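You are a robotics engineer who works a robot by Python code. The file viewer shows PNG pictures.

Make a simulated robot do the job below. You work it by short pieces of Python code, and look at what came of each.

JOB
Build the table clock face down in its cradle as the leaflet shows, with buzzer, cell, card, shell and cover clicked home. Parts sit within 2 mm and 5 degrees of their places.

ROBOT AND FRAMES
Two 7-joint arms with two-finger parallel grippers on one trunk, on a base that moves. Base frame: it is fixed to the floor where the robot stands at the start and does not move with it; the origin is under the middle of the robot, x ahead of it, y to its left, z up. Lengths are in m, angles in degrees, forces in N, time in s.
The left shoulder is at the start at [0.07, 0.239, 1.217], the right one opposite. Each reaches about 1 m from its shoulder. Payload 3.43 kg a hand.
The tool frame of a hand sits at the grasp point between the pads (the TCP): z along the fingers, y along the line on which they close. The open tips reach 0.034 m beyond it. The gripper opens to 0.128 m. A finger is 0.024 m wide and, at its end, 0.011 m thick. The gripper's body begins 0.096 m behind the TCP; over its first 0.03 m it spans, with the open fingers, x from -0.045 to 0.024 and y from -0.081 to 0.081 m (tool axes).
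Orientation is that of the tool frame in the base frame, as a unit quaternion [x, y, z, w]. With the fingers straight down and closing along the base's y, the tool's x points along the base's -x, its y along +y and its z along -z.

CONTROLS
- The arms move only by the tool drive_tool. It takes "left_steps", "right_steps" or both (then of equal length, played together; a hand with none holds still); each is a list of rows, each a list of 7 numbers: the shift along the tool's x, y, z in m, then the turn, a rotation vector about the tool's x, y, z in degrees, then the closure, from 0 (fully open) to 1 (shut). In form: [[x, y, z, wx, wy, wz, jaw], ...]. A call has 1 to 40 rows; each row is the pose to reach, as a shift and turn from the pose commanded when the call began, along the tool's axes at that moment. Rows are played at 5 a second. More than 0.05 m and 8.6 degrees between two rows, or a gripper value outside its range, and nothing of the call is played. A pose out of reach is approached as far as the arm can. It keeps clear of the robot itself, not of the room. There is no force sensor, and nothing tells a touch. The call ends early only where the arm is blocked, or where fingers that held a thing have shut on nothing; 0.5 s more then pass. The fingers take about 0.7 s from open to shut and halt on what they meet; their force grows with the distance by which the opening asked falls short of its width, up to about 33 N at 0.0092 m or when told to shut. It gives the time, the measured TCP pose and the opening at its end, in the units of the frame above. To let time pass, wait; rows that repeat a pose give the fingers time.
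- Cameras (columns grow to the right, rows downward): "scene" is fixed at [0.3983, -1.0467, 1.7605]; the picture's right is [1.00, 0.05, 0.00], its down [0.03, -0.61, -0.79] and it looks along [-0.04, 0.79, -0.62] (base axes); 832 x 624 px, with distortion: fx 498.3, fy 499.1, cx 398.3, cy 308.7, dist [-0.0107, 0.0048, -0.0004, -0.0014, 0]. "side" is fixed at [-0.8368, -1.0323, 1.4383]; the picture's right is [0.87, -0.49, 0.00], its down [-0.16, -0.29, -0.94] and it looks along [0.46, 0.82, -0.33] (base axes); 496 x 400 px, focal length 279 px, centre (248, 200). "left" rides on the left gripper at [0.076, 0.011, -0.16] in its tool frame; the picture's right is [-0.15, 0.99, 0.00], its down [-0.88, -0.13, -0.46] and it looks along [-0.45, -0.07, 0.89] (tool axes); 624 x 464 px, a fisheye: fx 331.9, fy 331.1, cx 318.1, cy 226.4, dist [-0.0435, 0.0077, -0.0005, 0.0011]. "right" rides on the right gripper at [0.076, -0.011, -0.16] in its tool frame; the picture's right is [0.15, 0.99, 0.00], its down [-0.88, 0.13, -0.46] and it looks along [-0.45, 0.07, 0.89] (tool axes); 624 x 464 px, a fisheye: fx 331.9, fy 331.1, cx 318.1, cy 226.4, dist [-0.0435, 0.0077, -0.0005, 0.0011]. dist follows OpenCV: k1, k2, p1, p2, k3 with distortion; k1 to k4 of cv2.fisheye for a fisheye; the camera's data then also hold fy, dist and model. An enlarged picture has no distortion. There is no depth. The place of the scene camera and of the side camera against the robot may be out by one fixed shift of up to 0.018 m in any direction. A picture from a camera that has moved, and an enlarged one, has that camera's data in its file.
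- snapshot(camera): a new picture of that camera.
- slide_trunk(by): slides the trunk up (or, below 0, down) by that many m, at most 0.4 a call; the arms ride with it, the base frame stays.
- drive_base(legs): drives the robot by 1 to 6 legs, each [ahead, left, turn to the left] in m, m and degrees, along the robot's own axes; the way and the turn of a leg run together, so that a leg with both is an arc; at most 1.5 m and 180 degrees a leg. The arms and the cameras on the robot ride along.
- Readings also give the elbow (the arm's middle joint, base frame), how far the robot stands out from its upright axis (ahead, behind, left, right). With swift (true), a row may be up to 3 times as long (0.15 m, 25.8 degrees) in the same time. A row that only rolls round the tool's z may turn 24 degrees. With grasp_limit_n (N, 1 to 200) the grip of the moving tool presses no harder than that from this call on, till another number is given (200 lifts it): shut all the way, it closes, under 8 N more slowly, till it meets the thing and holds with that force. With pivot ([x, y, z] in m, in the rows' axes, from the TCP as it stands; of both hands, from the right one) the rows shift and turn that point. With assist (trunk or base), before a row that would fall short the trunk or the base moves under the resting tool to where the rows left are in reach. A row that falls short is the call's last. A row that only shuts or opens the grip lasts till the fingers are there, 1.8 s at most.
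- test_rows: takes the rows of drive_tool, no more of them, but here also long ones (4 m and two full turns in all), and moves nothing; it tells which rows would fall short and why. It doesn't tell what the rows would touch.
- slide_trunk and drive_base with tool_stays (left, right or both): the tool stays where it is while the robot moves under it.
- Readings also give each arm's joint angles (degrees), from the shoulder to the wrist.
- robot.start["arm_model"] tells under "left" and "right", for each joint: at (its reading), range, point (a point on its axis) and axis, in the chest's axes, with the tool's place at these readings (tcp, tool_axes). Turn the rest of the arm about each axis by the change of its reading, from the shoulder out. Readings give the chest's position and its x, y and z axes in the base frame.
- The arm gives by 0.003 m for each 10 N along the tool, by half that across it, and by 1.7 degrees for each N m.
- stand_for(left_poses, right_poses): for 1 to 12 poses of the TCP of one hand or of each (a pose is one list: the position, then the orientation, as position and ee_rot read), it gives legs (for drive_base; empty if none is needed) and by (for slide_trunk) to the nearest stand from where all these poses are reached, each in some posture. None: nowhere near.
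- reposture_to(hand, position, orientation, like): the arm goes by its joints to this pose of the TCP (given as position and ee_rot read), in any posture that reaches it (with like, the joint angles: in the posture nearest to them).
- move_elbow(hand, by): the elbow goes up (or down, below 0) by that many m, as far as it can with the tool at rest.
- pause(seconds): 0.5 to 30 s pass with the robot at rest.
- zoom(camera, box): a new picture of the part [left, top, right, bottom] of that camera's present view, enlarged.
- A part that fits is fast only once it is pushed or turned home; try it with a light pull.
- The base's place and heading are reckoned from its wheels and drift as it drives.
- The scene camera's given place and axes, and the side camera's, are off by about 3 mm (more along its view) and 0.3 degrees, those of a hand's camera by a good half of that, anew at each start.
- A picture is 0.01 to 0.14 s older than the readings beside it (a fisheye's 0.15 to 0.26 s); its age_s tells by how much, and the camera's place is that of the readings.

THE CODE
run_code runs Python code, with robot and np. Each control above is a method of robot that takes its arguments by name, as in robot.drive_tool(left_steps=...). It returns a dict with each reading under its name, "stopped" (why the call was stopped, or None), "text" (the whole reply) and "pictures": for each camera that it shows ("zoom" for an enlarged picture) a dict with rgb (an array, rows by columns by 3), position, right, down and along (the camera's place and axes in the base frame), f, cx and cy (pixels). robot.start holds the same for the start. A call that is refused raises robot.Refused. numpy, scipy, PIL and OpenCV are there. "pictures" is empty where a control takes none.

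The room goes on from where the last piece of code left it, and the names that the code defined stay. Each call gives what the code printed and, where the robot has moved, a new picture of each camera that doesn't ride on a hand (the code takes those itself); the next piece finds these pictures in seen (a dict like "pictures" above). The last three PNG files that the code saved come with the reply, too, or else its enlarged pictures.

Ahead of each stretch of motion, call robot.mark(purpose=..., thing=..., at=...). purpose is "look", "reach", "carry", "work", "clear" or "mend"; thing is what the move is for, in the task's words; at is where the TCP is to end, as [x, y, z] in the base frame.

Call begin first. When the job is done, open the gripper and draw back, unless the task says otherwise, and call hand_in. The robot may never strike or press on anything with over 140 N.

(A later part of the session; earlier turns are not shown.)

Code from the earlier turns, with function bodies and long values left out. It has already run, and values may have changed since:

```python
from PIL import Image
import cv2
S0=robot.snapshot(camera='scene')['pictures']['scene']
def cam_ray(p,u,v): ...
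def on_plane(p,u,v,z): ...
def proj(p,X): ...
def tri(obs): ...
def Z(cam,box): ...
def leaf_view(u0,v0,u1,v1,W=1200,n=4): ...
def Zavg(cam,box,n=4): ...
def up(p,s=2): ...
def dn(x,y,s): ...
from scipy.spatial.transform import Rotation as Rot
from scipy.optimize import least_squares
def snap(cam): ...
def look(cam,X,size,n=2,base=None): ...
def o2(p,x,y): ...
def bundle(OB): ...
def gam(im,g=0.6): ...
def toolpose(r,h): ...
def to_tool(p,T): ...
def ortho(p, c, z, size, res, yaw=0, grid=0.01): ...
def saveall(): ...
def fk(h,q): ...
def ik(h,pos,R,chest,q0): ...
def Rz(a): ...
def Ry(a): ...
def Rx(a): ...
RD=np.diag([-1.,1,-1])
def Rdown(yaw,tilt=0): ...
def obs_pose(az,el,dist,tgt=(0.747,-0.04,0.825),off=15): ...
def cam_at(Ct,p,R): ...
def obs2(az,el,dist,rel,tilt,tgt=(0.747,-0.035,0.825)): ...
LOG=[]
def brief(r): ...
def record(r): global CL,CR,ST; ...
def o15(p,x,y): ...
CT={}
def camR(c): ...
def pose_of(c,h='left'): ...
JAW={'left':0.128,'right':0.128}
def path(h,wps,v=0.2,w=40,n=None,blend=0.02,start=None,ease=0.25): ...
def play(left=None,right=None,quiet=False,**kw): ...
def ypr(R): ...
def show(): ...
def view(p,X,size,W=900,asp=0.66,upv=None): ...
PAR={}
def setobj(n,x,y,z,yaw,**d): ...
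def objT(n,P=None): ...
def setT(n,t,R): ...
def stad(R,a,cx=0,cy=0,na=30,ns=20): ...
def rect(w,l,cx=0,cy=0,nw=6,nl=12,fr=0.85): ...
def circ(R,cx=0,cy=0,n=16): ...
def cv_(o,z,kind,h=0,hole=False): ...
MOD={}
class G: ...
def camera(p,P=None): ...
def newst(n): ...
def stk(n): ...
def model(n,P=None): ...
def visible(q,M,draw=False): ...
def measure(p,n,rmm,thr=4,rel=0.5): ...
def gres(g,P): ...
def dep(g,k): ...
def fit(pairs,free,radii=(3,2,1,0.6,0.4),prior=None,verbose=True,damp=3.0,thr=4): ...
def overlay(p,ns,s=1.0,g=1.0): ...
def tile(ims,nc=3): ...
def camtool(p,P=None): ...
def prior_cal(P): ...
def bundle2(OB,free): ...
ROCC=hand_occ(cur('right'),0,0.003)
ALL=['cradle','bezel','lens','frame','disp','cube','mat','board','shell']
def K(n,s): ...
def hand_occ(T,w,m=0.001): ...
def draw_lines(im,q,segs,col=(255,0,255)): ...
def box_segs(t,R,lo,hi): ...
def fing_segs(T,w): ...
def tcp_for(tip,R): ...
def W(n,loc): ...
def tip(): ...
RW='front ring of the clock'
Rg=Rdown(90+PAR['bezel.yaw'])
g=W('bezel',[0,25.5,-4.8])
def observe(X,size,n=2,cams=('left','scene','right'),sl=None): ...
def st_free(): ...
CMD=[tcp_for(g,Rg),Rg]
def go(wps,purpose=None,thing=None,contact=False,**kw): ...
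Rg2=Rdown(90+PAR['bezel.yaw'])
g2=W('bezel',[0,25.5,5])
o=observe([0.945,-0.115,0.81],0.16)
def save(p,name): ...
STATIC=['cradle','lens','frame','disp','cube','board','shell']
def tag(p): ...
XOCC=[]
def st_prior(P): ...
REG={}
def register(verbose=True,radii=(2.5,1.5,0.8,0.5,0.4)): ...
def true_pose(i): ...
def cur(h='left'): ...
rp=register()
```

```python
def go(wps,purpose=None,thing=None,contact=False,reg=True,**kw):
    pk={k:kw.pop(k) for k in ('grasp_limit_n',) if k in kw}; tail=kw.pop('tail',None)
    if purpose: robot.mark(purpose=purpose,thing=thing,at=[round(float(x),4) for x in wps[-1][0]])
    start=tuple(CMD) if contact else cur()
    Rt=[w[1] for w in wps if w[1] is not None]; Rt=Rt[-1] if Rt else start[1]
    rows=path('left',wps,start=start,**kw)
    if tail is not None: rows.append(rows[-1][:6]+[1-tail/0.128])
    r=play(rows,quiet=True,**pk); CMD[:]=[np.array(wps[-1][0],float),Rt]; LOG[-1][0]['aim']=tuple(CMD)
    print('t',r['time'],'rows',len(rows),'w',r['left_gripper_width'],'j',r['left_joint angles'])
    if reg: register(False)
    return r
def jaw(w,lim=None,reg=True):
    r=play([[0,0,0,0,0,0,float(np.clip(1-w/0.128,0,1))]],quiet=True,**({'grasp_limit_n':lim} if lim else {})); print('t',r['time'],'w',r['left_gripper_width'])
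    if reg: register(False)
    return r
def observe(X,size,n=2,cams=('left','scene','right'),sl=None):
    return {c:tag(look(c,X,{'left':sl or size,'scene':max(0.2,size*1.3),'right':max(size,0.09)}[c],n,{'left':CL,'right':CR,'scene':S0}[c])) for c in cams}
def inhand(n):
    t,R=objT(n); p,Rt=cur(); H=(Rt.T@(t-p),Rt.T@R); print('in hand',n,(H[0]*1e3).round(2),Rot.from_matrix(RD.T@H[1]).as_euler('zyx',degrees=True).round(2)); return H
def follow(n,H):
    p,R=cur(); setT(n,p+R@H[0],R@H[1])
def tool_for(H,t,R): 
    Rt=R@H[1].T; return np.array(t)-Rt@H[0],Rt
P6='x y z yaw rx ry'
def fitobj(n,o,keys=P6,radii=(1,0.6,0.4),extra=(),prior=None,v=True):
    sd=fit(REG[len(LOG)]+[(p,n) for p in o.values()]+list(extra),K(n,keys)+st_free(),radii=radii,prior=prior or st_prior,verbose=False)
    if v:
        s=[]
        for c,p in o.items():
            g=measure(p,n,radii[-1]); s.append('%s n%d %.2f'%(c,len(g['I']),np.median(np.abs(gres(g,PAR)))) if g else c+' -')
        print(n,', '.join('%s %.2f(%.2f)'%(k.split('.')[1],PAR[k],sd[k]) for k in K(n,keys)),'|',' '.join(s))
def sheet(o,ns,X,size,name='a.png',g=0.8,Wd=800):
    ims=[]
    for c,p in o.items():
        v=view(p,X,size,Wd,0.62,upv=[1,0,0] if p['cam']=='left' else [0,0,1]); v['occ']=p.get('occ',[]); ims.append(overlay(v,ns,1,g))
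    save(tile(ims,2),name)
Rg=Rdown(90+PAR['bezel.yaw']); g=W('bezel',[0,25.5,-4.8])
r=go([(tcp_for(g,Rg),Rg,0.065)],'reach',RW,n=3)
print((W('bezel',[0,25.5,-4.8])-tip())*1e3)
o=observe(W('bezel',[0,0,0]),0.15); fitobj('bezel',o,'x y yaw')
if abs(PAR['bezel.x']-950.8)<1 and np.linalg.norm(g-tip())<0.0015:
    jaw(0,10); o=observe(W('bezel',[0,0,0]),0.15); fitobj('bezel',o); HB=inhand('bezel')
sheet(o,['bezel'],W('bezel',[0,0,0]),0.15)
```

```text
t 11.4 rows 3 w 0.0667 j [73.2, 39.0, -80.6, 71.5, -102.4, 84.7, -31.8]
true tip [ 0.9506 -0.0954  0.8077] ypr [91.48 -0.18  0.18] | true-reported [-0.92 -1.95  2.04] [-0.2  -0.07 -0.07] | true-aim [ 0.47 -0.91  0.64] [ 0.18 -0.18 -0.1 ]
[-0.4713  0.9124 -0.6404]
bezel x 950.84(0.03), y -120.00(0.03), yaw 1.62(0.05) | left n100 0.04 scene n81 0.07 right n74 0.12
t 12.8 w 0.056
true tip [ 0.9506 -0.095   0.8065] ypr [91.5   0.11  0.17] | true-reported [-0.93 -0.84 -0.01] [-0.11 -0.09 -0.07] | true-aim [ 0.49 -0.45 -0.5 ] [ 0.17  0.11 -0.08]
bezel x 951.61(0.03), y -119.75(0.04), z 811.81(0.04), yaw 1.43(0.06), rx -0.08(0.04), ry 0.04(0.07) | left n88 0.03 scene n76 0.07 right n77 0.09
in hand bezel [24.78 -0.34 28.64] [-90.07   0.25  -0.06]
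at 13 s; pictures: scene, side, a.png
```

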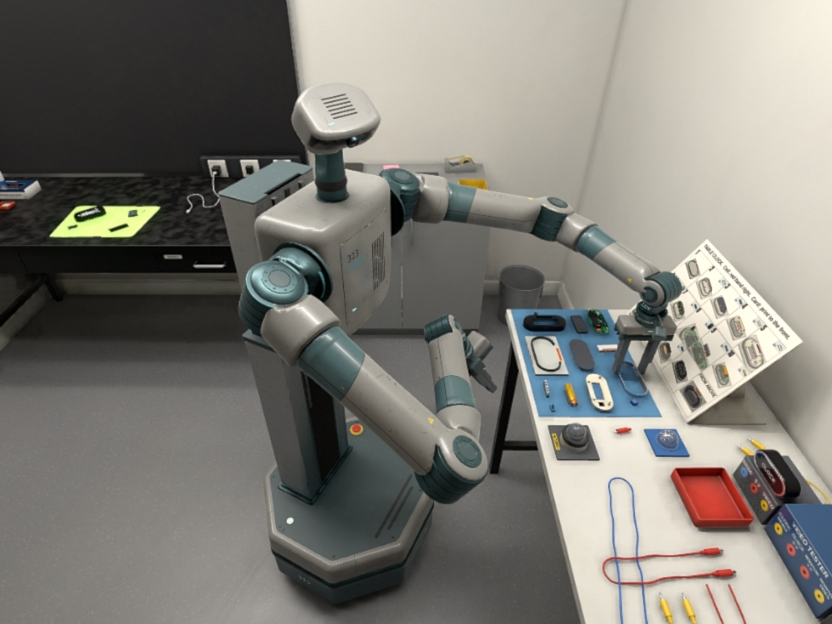

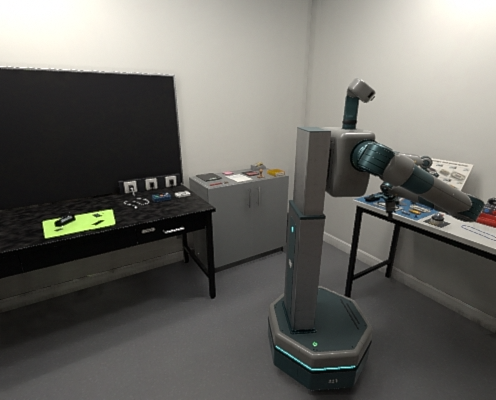

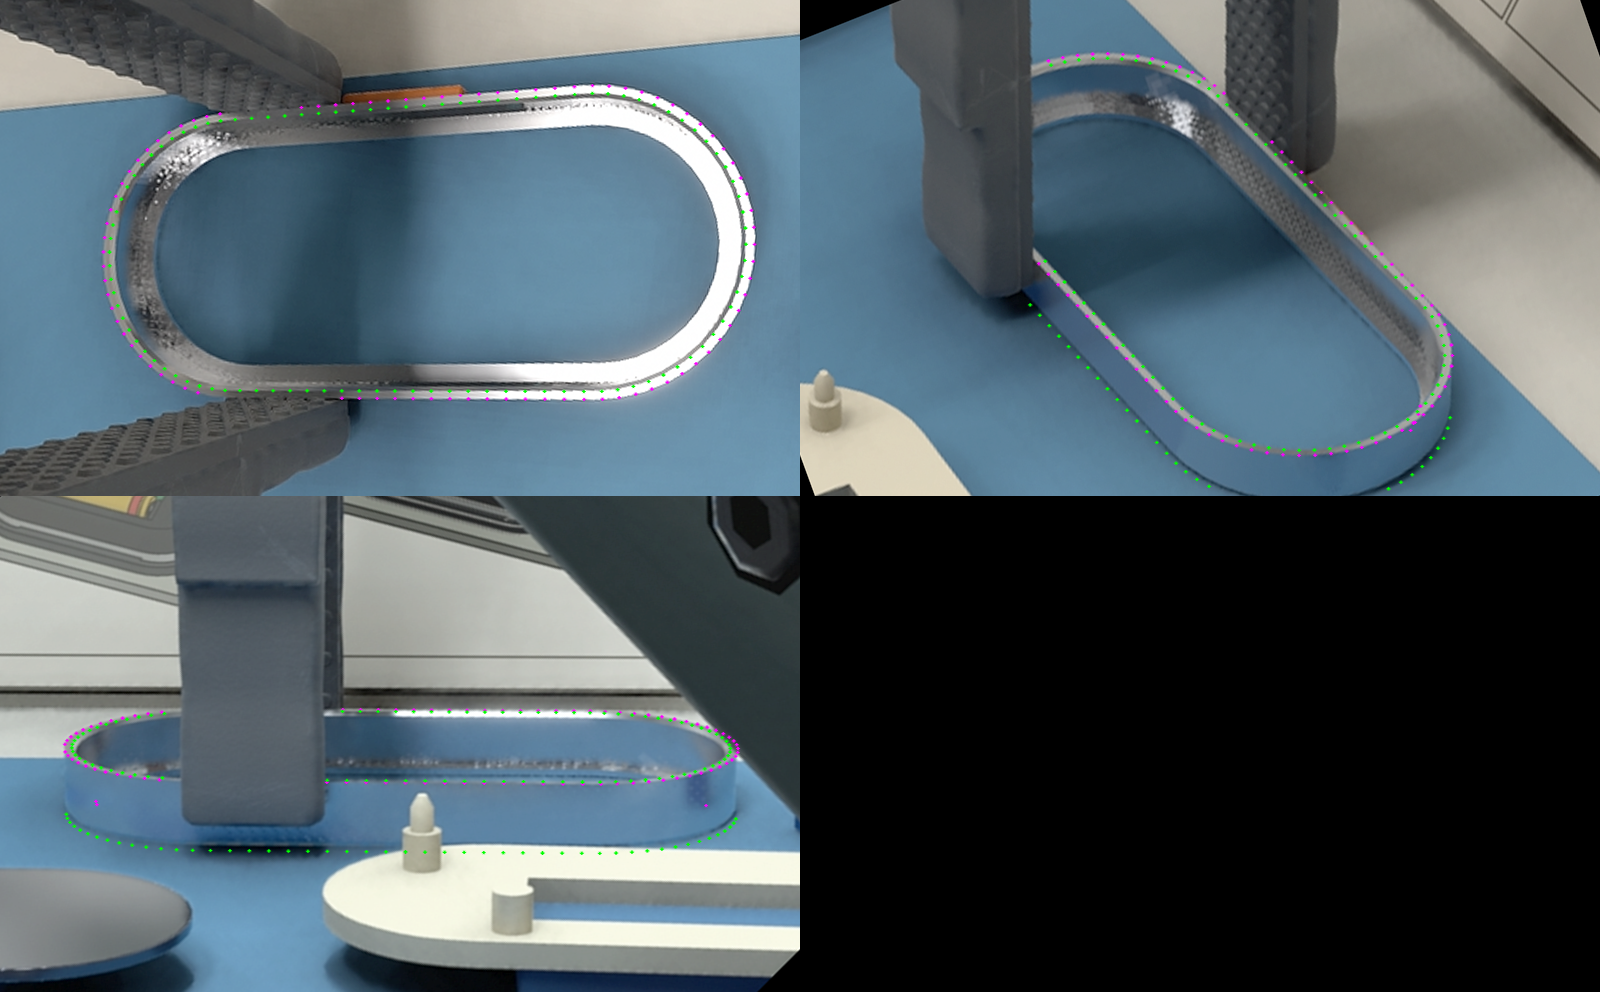

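```python
def seat(z,x=0,y=0,ref='cradle',yaw=0):
    t,R=objT(ref); return t+R@np.array([x,y,z])/1e3,R@Rz(yaw)
def carry(n,H,t,R,lift,thing,v=0.12,app=0.012,**kw):
    p0,R0=cur(); p1,R1=tool_for(H,t,R); zt=max(p0[2]+lift,p1[2]+app)
    r=go([([p0[0],p0[1],zt],R0,None),([p1[0],p1[1],zt],R1,None),(p1,R1,None)],'carry',thing,v=v,blend=kw.pop('blend',0.014),**kw); follow(n,H); return r
r=carry('bezel',HB,*seat(12.8+10),0.038,RW)
o=observe(W('bezel',[0,0,-5]),0.15); fitobj('bezel',o,radii=(0.7,0.5,0.4)); HB=inhand('bezel')
def rel(n,ref='cradle'):
    t,R=objT(n); t0,R0=objT(ref); a=(R0.T@(t-t0)*1e3); e=Rot.from_matrix(R0.T@R).as_euler('zyx',degrees=True); print(n,'in',ref,a.round(2),'yaw,ry,rx',e.round(2)); return a,e
rel('bezel'); sheet(o,['bezel','cradle'],W('bezel',[0,0,-5]),0.16)
```

```text
t 16.6 rows 16 w 0.056 j [67.7, 60.4, -81.4, 120.8, -105.1, 86.3, -2.8]
true tip [ 0.7423 -0.0143  0.826 ] ypr [92.51  0.13  0.01] | true-reported [-0.55 -1.83  0.95] [0.02 0.06 0.  ] | true-aim [-0.83 -1.74  0.64] [-0.23  0.05  0.32]
bezel x 743.74(0.03), y -39.15(0.04), z 831.23(0.04), yaw 2.51(0.06), rx -0.22(0.04), ry -0.16(0.08) | left n85 0.04 scene n84 0.05 right n72 0.04
in hand bezel [24.86 -0.32 28.66] [-90.01   0.25  -0.24]
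bezel in cradle [-0.76 -1.79 23.39] yaw,ry,rx [ 0.39 -0.15 -0.23]
at 17 s; pictures: scene, side, a.png
```

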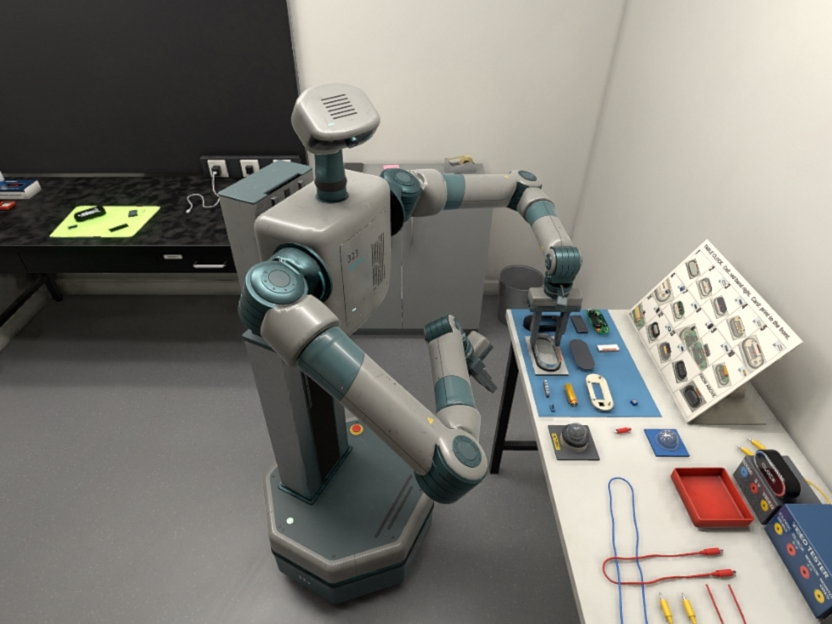

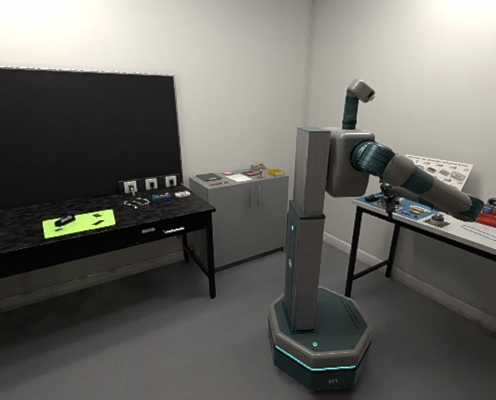

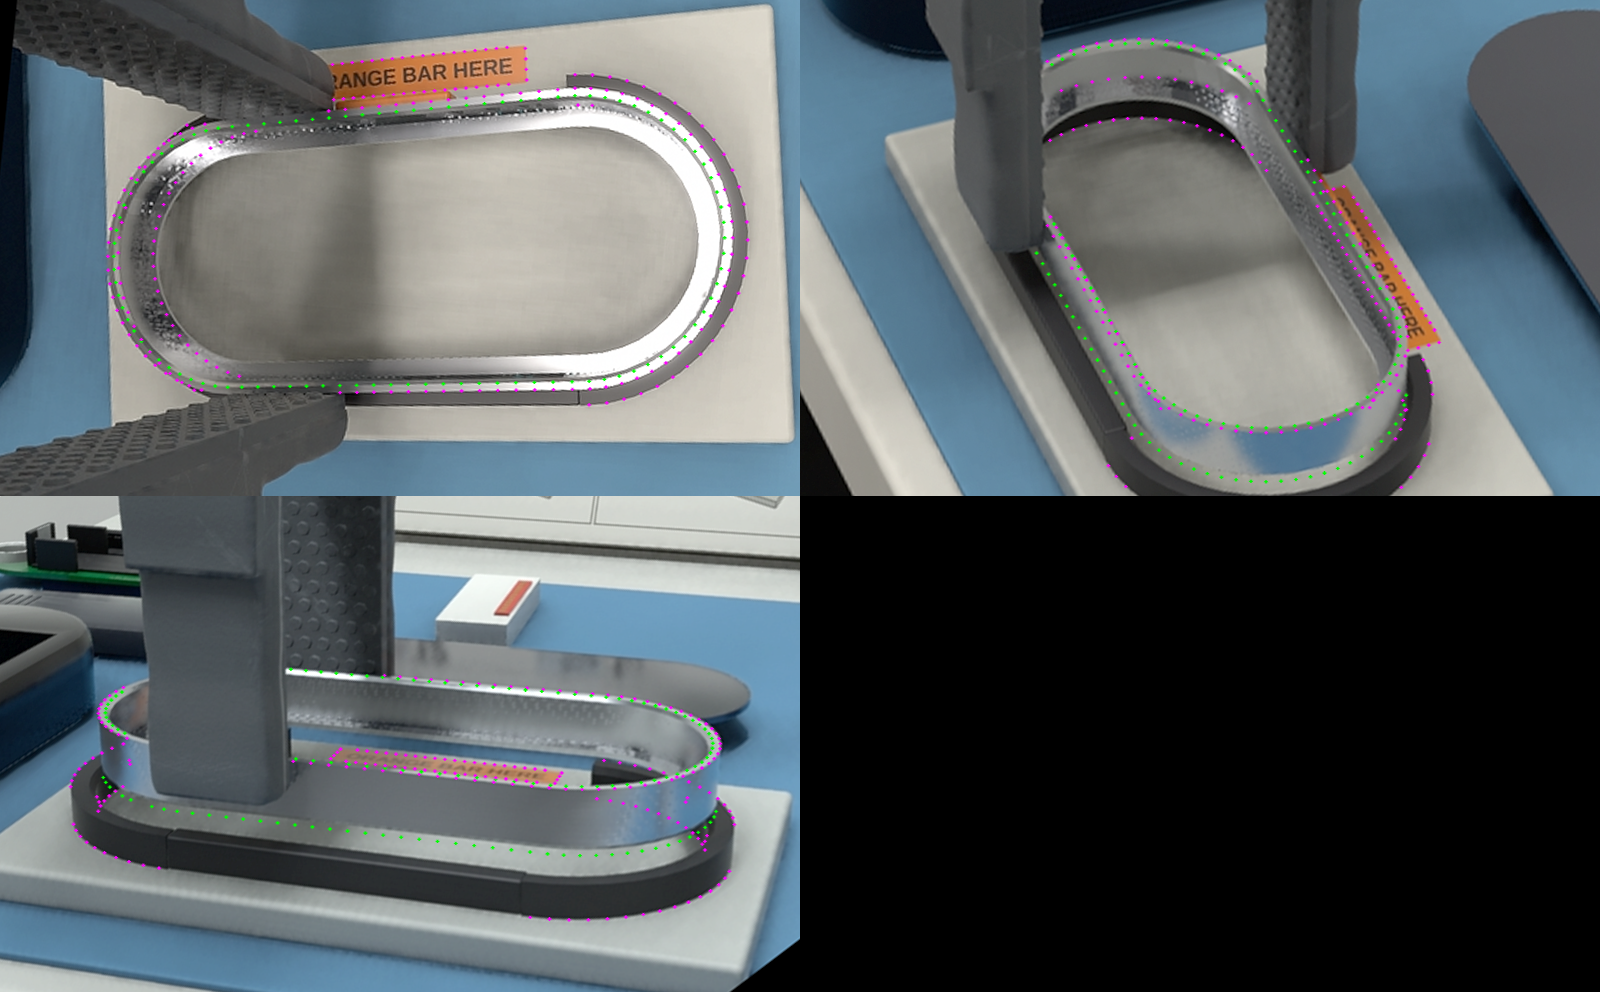

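```python
def place(n,H,t,R,thing,purpose='carry',rows=2,**kw):
    p1,R1=tool_for(H,t,R); r=go([(p1,R1,None)],purpose,thing,n=rows,**kw); follow(n,H); return r
r=place('bezel',HB,*seat(12.8+8),RW)
o=observe(W('bezel',[0,0,-5]),0.15); fitobj('bezel',o,radii=(0.7,0.5,0.4)); HB=inhand('bezel'); rel('bezel')
def chain(show=12,skip=(4,)):
    T=[];t=np.zeros(3);R=np.eye(3); idx=[]
    for i in range(3,len(LOG)+1):
        rows=LOG[i-1][0].get('rows',(None,))[0]
        if rows and i>3: t=t+R@np.array(rows[-1][:3]); R=R@Rot.from_rotvec(rows[-1][3:6],degrees=True).as_matrix()
        T.append((t.copy(),R.copy())); idx.append(i)
    TP=[true_pose(i) for i in idx]; use=np.array([i not in skip for i in idx])
    def E(x):
        R0=TP[0][1]@Rot.from_rotvec(x[3:]).as_matrix(); t0=TP[0][0]+x[:3]
        return np.array([np.r_[(p+Rp@[0,0,.034]-t0-R0@(t+R@[0,0,.034]))*1e3,np.degrees(Rot.from_matrix(Rp@(R0@R).T).as_rotvec())] for (t,R),(p,Rp) in zip(T,TP)])
    s=least_squares(lambda x:(E(x)[use]*[1,1,1,4,4,4]).ravel(),np.zeros(6),x_scale=1e-3,loss='soft_l1'); e=E(s.x)
    for i,a in list(zip(idx,e))[-show:] if show else []: print(i,LOG[i-1][0]['time'],a.round(2),LOG[i-1][0]['trunk travel left (down, up)'])
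    R0=TP[0][1]@Rot.from_rotvec(s.x[3:]).as_matrix(); t0=TP[0][0]+s.x[:3]
    return t0+R0@T[-1][0],R0@T[-1][1]
chain(); save(np.zeros((8,8,3),np.uint8),'a.png')
```

```text
t 17.4 rows 2 w 0.056 j [67.7, 60.4, -81.6, 120.4, -105.1, 86.5, -3.7]
true tip [ 0.7434 -0.0121  0.8245] ypr [91.95  0.27  0.48] | true-reported [-0.04 -2.52  0.71] [-0.09  0.01 -0.04] | true-aim [0.27 0.37 1.12] [ 0.23  0.02 -0.18]
bezel x 744.67(0.03), y -36.97(0.04), z 829.82(0.04), yaw 1.88(0.06), rx 0.16(0.05), ry 0.51(0.09) | left n84 0.04 scene n88 0.09 right n67 0.16
in hand bezel [24.84 -0.36 28.52] [-90.07   0.3    0.25]
bezel in cradle [ 0.25  0.36 21.98] yaw,ry,rx [-0.24  0.5   0.18]
3 7.3 [ 0.21  0.37 -0.89  0.03  0.17 -0.  ] [-0.697, 0.243]
4 8.9 [-0.    0.99  3.78 -0.08 -0.2  -0.17] [-0.697, 0.243]
5 10.5 [-0.27  0.77 -0.05 -0.12 -0.12 -0.09] [-0.697, 0.243]
6 11.4 [ 0.22 -0.16  0.58  0.07 -0.3  -0.19] [-0.697, 0.243]
7 12.8 [ 0.24  0.3  -0.56  0.05 -0.01 -0.17] [-0.697, 0.243]
8 16.6 [-0.33 -0.86 -0.03 -0.18  0.01  0.16] [-0.697, 0.243]
9 17.4 [-0.08 -0.48  1.09  0.05  0.03 -0.03] [-0.697, 0.243]
at 17 s; pictures: scene, side, a.png
```

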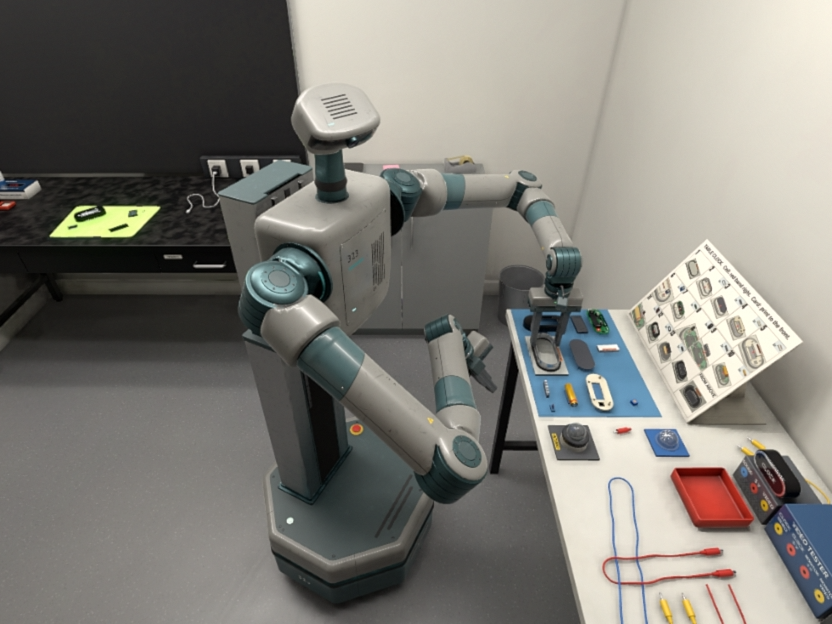

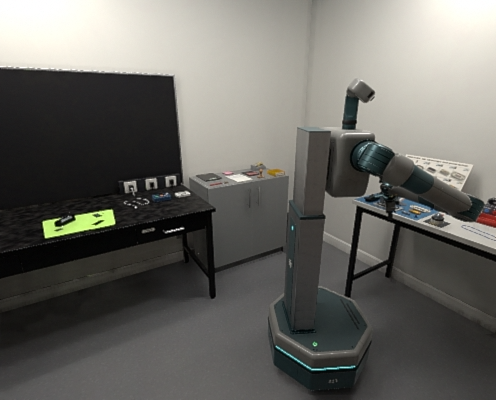

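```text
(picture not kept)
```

```python
SKIP=[4]
def est_cmd(mix=0.6):
    p,R=cur(); pc,Rc=chain(0,SKIP); Rm=R@Rot.from_rotvec(mix*Rot.from_matrix(R.T@Rc).as_rotvec()).as_matrix()
    tp=(1-mix)*(p+R@[0,0,.034])+mix*(pc+Rc@[0,0,.034]); CMD[:]=[tp-Rm@[0,0,.034],Rm]
def blank(): save(np.zeros((8,8,3),np.uint8),'a.png')
est_cmd(0.5)
r=place('bezel',HB,*seat(12.8),RW,rows=5,contact=True)
o=observe(W('bezel',[0,0,-5]),0.15); fitobj('bezel',o,radii=(0.7,0.5,0.4)); H=inhand('bezel'); rel('bezel'); chain(2)
sheet(o,['bezel'],W('bezel',[0,0,-5]),0.16)
```

```text
t 18.7 rows 5 w 0.0556 j [66.8, 60.2, -81.9, 120.4, -106.4, 85.8, -3.3]
true tip [ 0.7433 -0.0121  0.8162] ypr [92.02 -0.24  0.57] | true-reported [-0.65 -0.68  1.63] [ 0.2  -0.11 -0.06] | true-aim [0.11 0.37 0.86] [ 0.27 -0.   -0.17]
bezel x 744.42(0.03), y -37.06(0.04), z 821.27(0.04), yaw 2.04(0.06), rx 0.39(0.04), ry -0.58(0.08) | left n83 0.03 scene n96 0.14 right n71 0.05
in hand bezel [24.9 -0.3 28.6] [-89.98   0.2   -0.33]
bezel in cradle [-0.01  0.28 13.43] yaw,ry,rx [-0.08 -0.6   0.37]
9 17.4 [-0.11 -0.56  0.83  0.    0.01 -0.  ] [-0.697, 0.243]
10 18.7 [ 0.04  0.04  1.12  0.25 -0.01 -0.16] [-0.697, 0.243]
at 19 s; pictures: scene, side, a.png
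```

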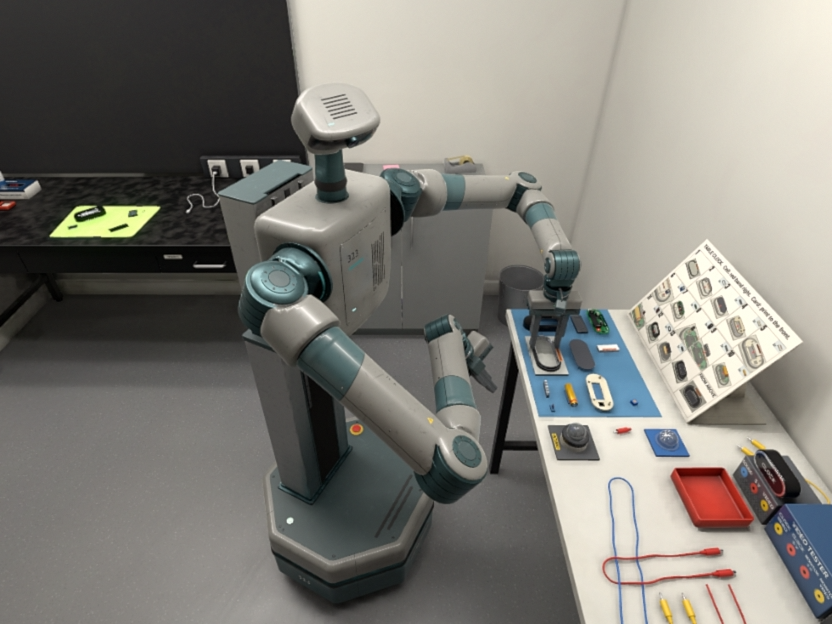

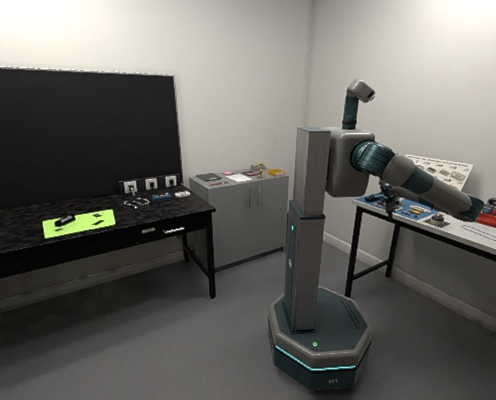

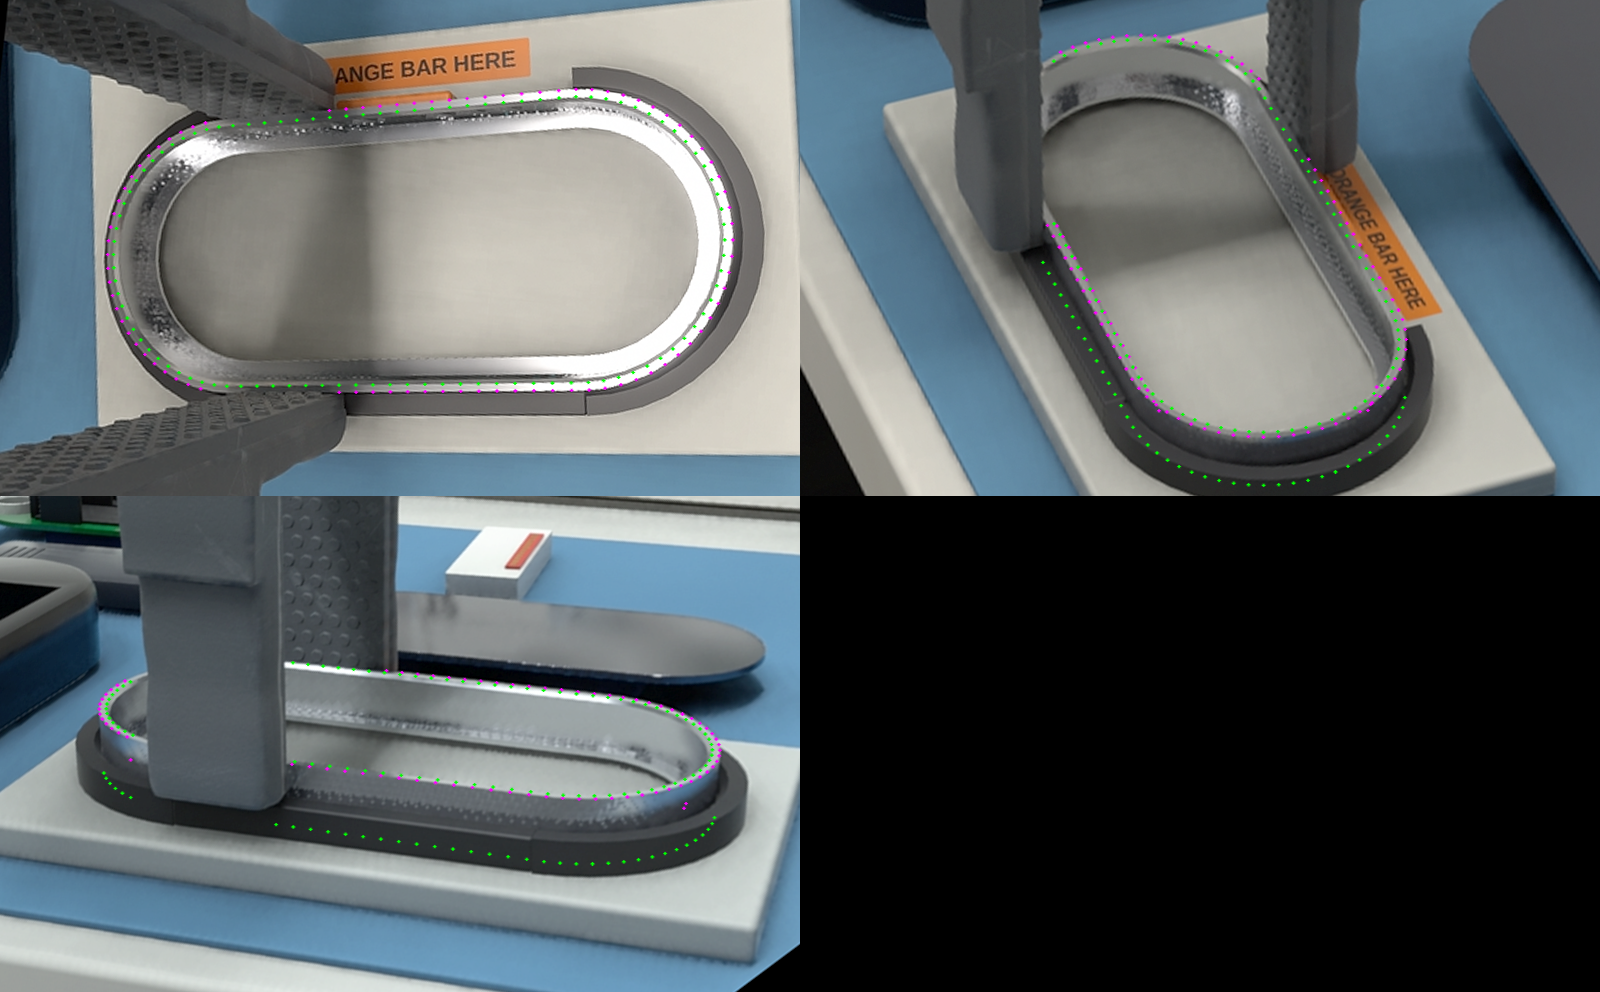

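```python
def go(wps,purpose=None,thing=None,contact=False,reg=True,head=None,tail=None,**kw):
    pk={k:kw.pop(k) for k in ('grasp_limit_n',) if k in kw}
    if purpose: robot.mark(purpose=purpose,thing=thing,at=[round(float(x),4) for x in wps[-1][0]])
    start=tuple(CMD) if contact else cur()
    Rt=[w[1] for w in wps if w[1] is not None]; Rt=Rt[-1] if Rt else start[1]
    if head is not None: JAW['left']=head
    rows=path('left',wps,start=start,**kw)
    if head is not None: rows=[[0,0,0,0,0,0,1-head/0.128]]+rows
    if tail is not None: rows.append(rows[-1][:6]+[1-tail/0.128])
    r=play(rows,quiet=True,**pk); CMD[:]=[np.array(wps[-1][0],float),Rt]; LOG[-1][0]['aim']=tuple(CMD)
    print('t',r['time'],'rows',len(rows),'w',r['left_gripper_width'],'j',r['left_joint angles'])
    if reg: register(False)
    return r
def release(w,thing,reg=True):
    robot.mark(purpose='clear',thing=thing,at=[round(float(x),4) for x in cur()[0]]); return jaw(w,reg=reg)
def reach(tp,R,w,thing,lift=0.025,app=0.012,v=0.12,**kw):
    est_cmd(0.7); p0,R0=CMD; p1=tcp_for(tp,R); zt=max(p0[2]+lift,p1[2]+app)
    return go([([p0[0],p0[1],zt],R0,None),([p1[0],p1[1],zt],R,w),(p1,R,w)],'reach',thing,contact=True,v=v,blend=kw.pop('blend',0.012),**kw)
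MOD['cradle']=lambda g:[cv_(stad(g.Ro,g.a,ns=0,na=45),g.h,2),cv_(stad(g.Ro,g.a,ns=0,na=45),0,3,g.h),cv_(rect(g.lw,g.ll,g.lx,g.ly,4,20),0.05,0)]
release(0.068,RW)
o=observe(W('bezel',[0,0,-5]),0.15); fitobj('bezel',o,radii=(1,0.7,0.5,0.4)); rel('bezel')
LN='dark front pane'
r=reach(W('lens',[0,0,6]),Rdown(90+PAR['lens.yaw']),0.062,LN)
o=observe(W('bezel',[0,0,-5]),0.15); fitobj('bezel',o,radii=(0.7,0.5,0.4)); rel('bezel'); oB=o
o=observe(W('lens',[0,0,0]),0.15); fitobj('lens',o,'x y z yaw R a'); chain(3,SKIP)
sheet(o,['lens'],W('lens',[0,0,0]),0.16)
```

```text
t 19.2 w 0.0672
true tip [ 0.7434 -0.012   0.8157] ypr [92.07 -0.18  0.3 ] | true-reported [-0.71 -1.56  1.2 ] [-0.08 -0.04 -0.  ] | true-aim [0.28 0.52 0.45] [-0.    0.06 -0.13]
bezel x 744.58(0.03), y -37.00(0.04), z 819.85(0.04), yaw 2.03(0.04), rx -0.04(0.04), ry -0.11(0.07) | left n100 0.03 scene n114 0.06 right n75 0.04
bezel in cradle [ 0.15  0.33 12.01] yaw,ry,rx [-0.09 -0.11 -0.04]
t 21.5 rows 9 w 0.0615 j [70.0, 53.7, -80.9, 100.6, -103.2, 85.0, -16.8]
true tip [ 0.844  -0.0348  0.8167] ypr [92.09 -0.09 -0.08] | true-reported [-0.94 -1.08  0.13] [-0.12  0.06  0.02] | true-aim [-0.3  -0.87 -0.23] [-0.08 -0.1  -0.1 ]
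bezel x 744.63(0.02), y -36.91(0.04), z 819.79(0.03), yaw 2.08(0.05), rx -0.04(0.04), ry 0.01(0.06) | left n115 0.05 scene n118 0.07 right n102 0.08
bezel in cradle [ 0.2   0.42 11.95] yaw,ry,rx [-0.04  0.01 -0.04]
lens x 844.28(0.02), y -33.43(0.05), z 810.78(0.05), yaw 2.13(0.04), R 25.14(0.02), a 34.93(0.05) | left n82 0.06 scene n39 0.04 right n43 0.02
10 18.7 [ 0.01  0.06  0.98  0.25 -0.02 -0.12] [-0.697, 0.243]
11 19.2 [ 0.19  0.19  0.56  0.04  0.05 -0.07] [-0.697, 0.243]
12 21.5 [-0.19 -0.82  0.04 -0.04 -0.1  -0.14] [-0.697, 0.243]
at 22 s; pictures: scene, side, a.png
```

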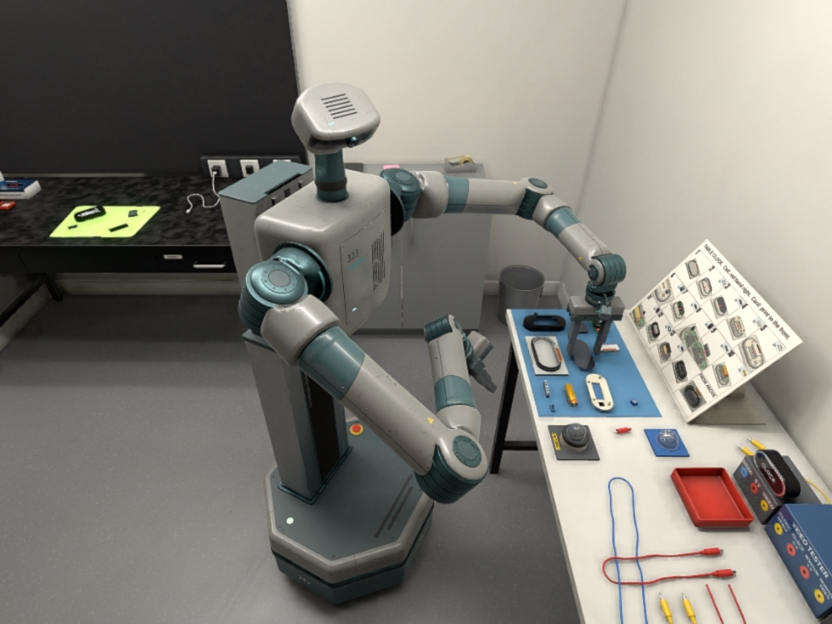

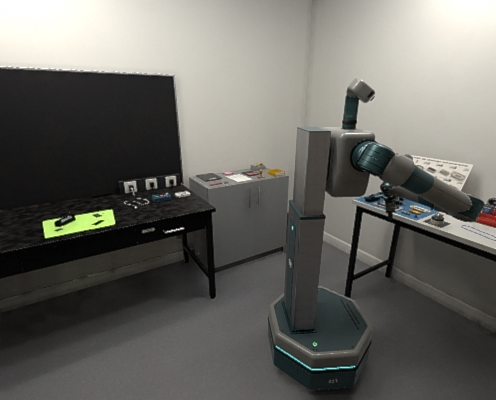

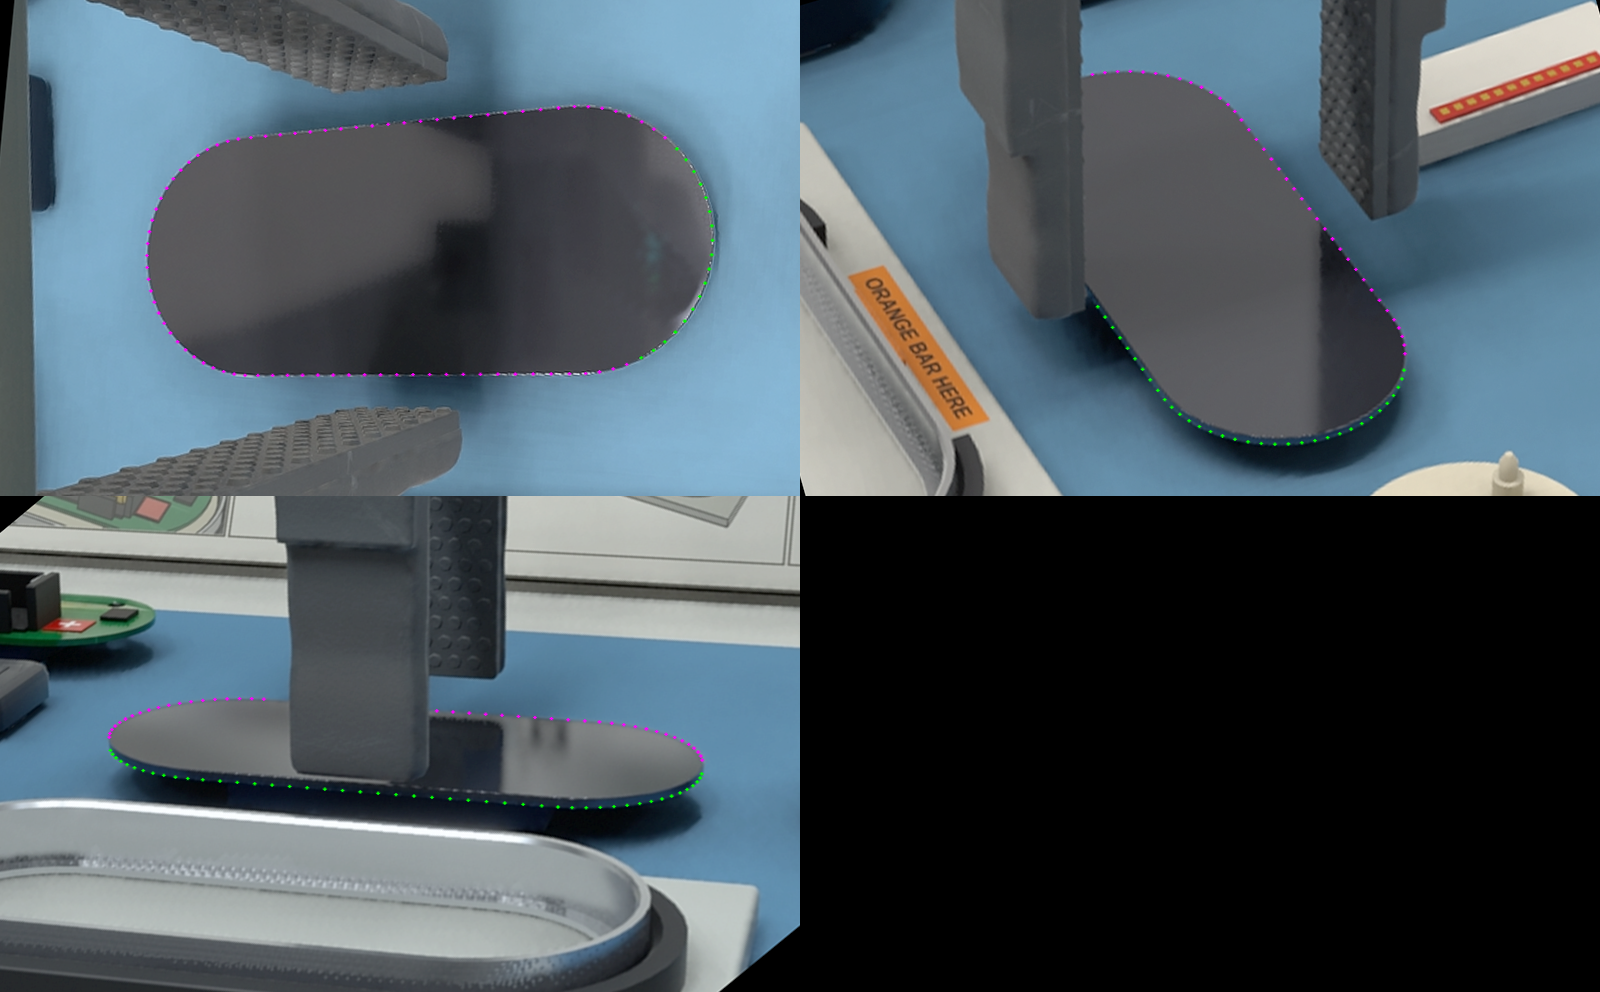

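```python
MAT=0.7998; PAR['bezel.H']=12; PAR['disp.H']=9.1; PAR['cube.H']=10.1; PAR['shell.H']=23
CT['left']=(CT['left'][0]+[0,0.00032,0],CT['left'][1])
for k in ('rx','ry'): PAR['bezel.'+k]=0.
STATIC.remove('lens')
def descend(tp,R,w,thing,n=3,mix=0.6):
    est_cmd(mix); return go([(tcp_for(tp,R),R,w)],'reach',thing,contact=True,n=n)
r=descend(W('lens',[0,0,-2.5]),Rdown(90+PAR['lens.yaw']),0.058,LN)
x0=objT('lens')[0]
o=observe(W('lens',[0,0,0]),0.15); fitobj('lens',o,'x y yaw'); H=inhand('lens')
if np.linalg.norm(objT('lens')[0]-x0)<0.0005 and 0.0302<H[0][2]<0.0325:
    jaw(0,8); o=observe(W('lens',[0,0,0]),0.15); fitobj('lens',o); HL=inhand('lens')
chain(3,SKIP); sheet(o,['lens'],W('lens',[0,0,0]),0.16)
```

```text
t 22.7 rows 3 w 0.0586 j [69.2, 53.7, -81.1, 100.3, -103.7, 84.2, -17.0]
true tip [ 0.8439 -0.0338  0.8076] ypr [92.07 -0.18 -0.13] | true-reported [-0.73 -0.45  0.53] [-0.   -0.1  -0.06] | true-aim [-0.34 -0.35 -0.72] [-0.13 -0.18 -0.07]
lens x 844.32(0.03), y -33.55(0.05), yaw 2.09(0.05) | left n81 0.03 scene n38 0.05 right n40 0.06
in hand lens [-0.2  -0.4  30.78] [-89.98  -0.13   0.17]
t 23.9 w 0.05
true tip [ 0.8445 -0.0332  0.8074] ypr [92.11  0.03 -0.17] | true-reported [-0.91 -1.74  0.38] [-0.06  0.05  0.01] | true-aim [ 0.2   0.22 -0.84] [-0.17  0.03 -0.02]
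lens x 844.51(0.04), y -33.51(0.08), z 810.70(0.09), yaw 2.18(0.07), rx 0.06(0.07), ry -0.11(0.27) | left n71 0.05 scene n36 0.09 right n42 0.03
in hand lens [ 0.32 -0.02 30.75] [-89.93  -0.22  -0.15]
12 21.5 [-0.17 -0.73  0.22 -0.01 -0.08 -0.12] [-0.697, 0.243]
13 22.7 [-0.4  -0.58 -0.52 -0.11 -0.2  -0.1 ] [-0.697, 0.243]
14 23.9 [ 0.15 -0.02 -0.63 -0.16  0.01 -0.06] [-0.697, 0.243]
at 24 s; pictures: scene, side, a.png
```

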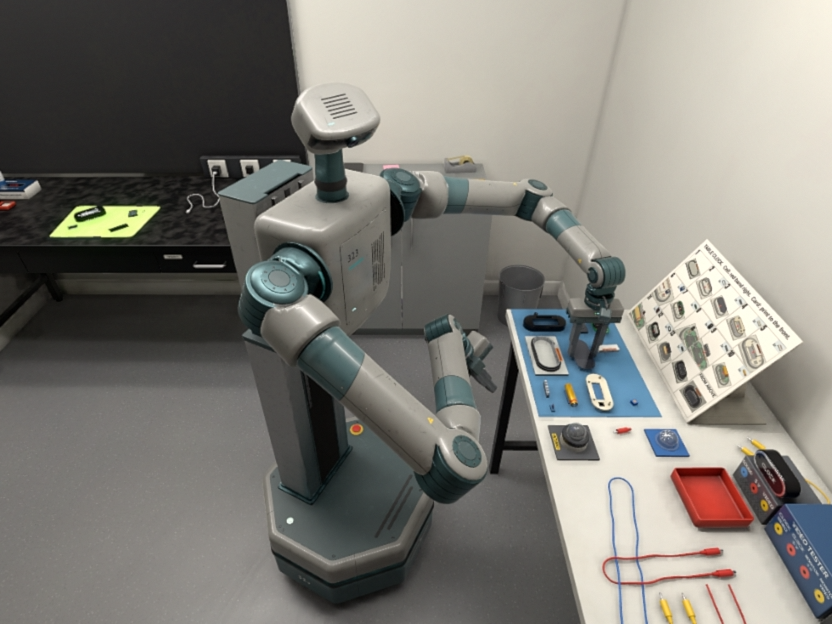

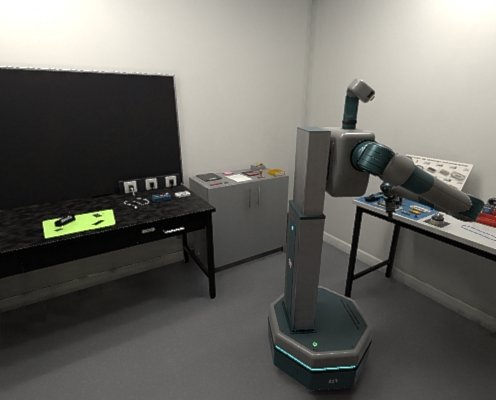

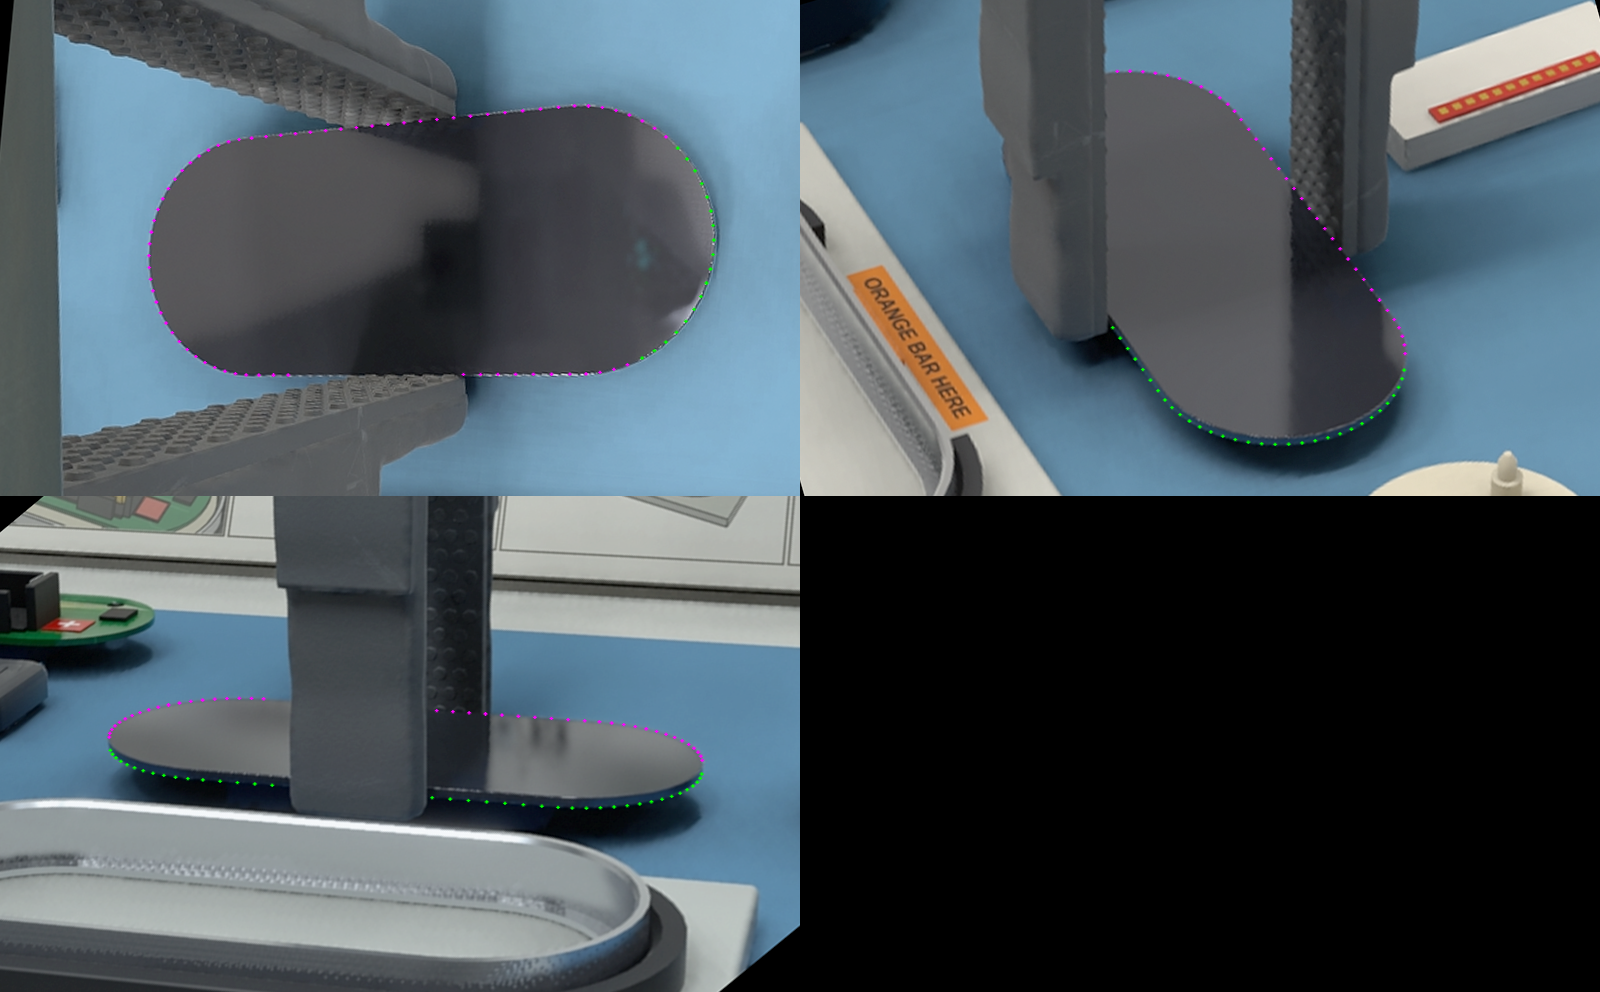

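```python
def carry(n,H,t,R,lift,thing,v=0.12,app=0.012,**kw):
    est_cmd(0.8); p0,R0=CMD; p1,R1=tool_for(H,t,R); zt=max(p0[2]+lift,p1[2]+app)
    r=go([([p0[0],p0[1],zt],R0,None),([p1[0],p1[1],zt],R1,None),(p1,R1,None)],'carry',thing,contact=True,v=v,blend=kw.pop('blend',0.012),**kw); follow(n,H); return r
r=carry('lens',HL,*seat(3.25+3,ref='bezel'),0.028,LN)
o=observe(W('lens',[0,0,-3]),0.15); fitobj('lens',o,radii=(0.6,0.4,0.3)); H=inhand('lens'); rel('lens','bezel'); follow('lens',HL); rel('lens','bezel'); chain(1,SKIP)
sheet(o,['lens'],W('lens',[0,0,-3]),0.16)
```

```text
t 25.9 rows 8 w 0.05 j [68.5, 57.4, -82.3, 119.5, -105.4, 86.3, -1.5]
true tip [ 0.7441 -0.0362  0.8239] ypr [92.13 -0.05 -0.18] | true-reported [-0.5   0.12  2.09] [ 0.04 -0.12  0.06] | true-aim [-0.46  0.37  1.1 ] [ 0.05 -0.19  0.12]
lens x 744.13(0.05), y -36.97(0.09), z 827.66(0.11), yaw 2.28(0.09), rx 0.08(0.08), ry -0.44(0.34) | left n58 0.09 scene n15 0.25 right n38 0.03
in hand lens [ 0.76  0.02 30.25] [-89.84  -0.25  -0.41]
lens in bezel [-0.49 -0.04  7.87] yaw,ry,rx [ 0.21 -0.45  0.07]
lens in bezel [-0.46  0.39  7.37] yaw,ry,rx [ 0.12 -0.18  0.04]
15 25.9 [-0.4   0.37  0.91  0.02 -0.17  0.1 ] [-0.697, 0.243]
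at 26 s; pictures: scene, side, a.png
```

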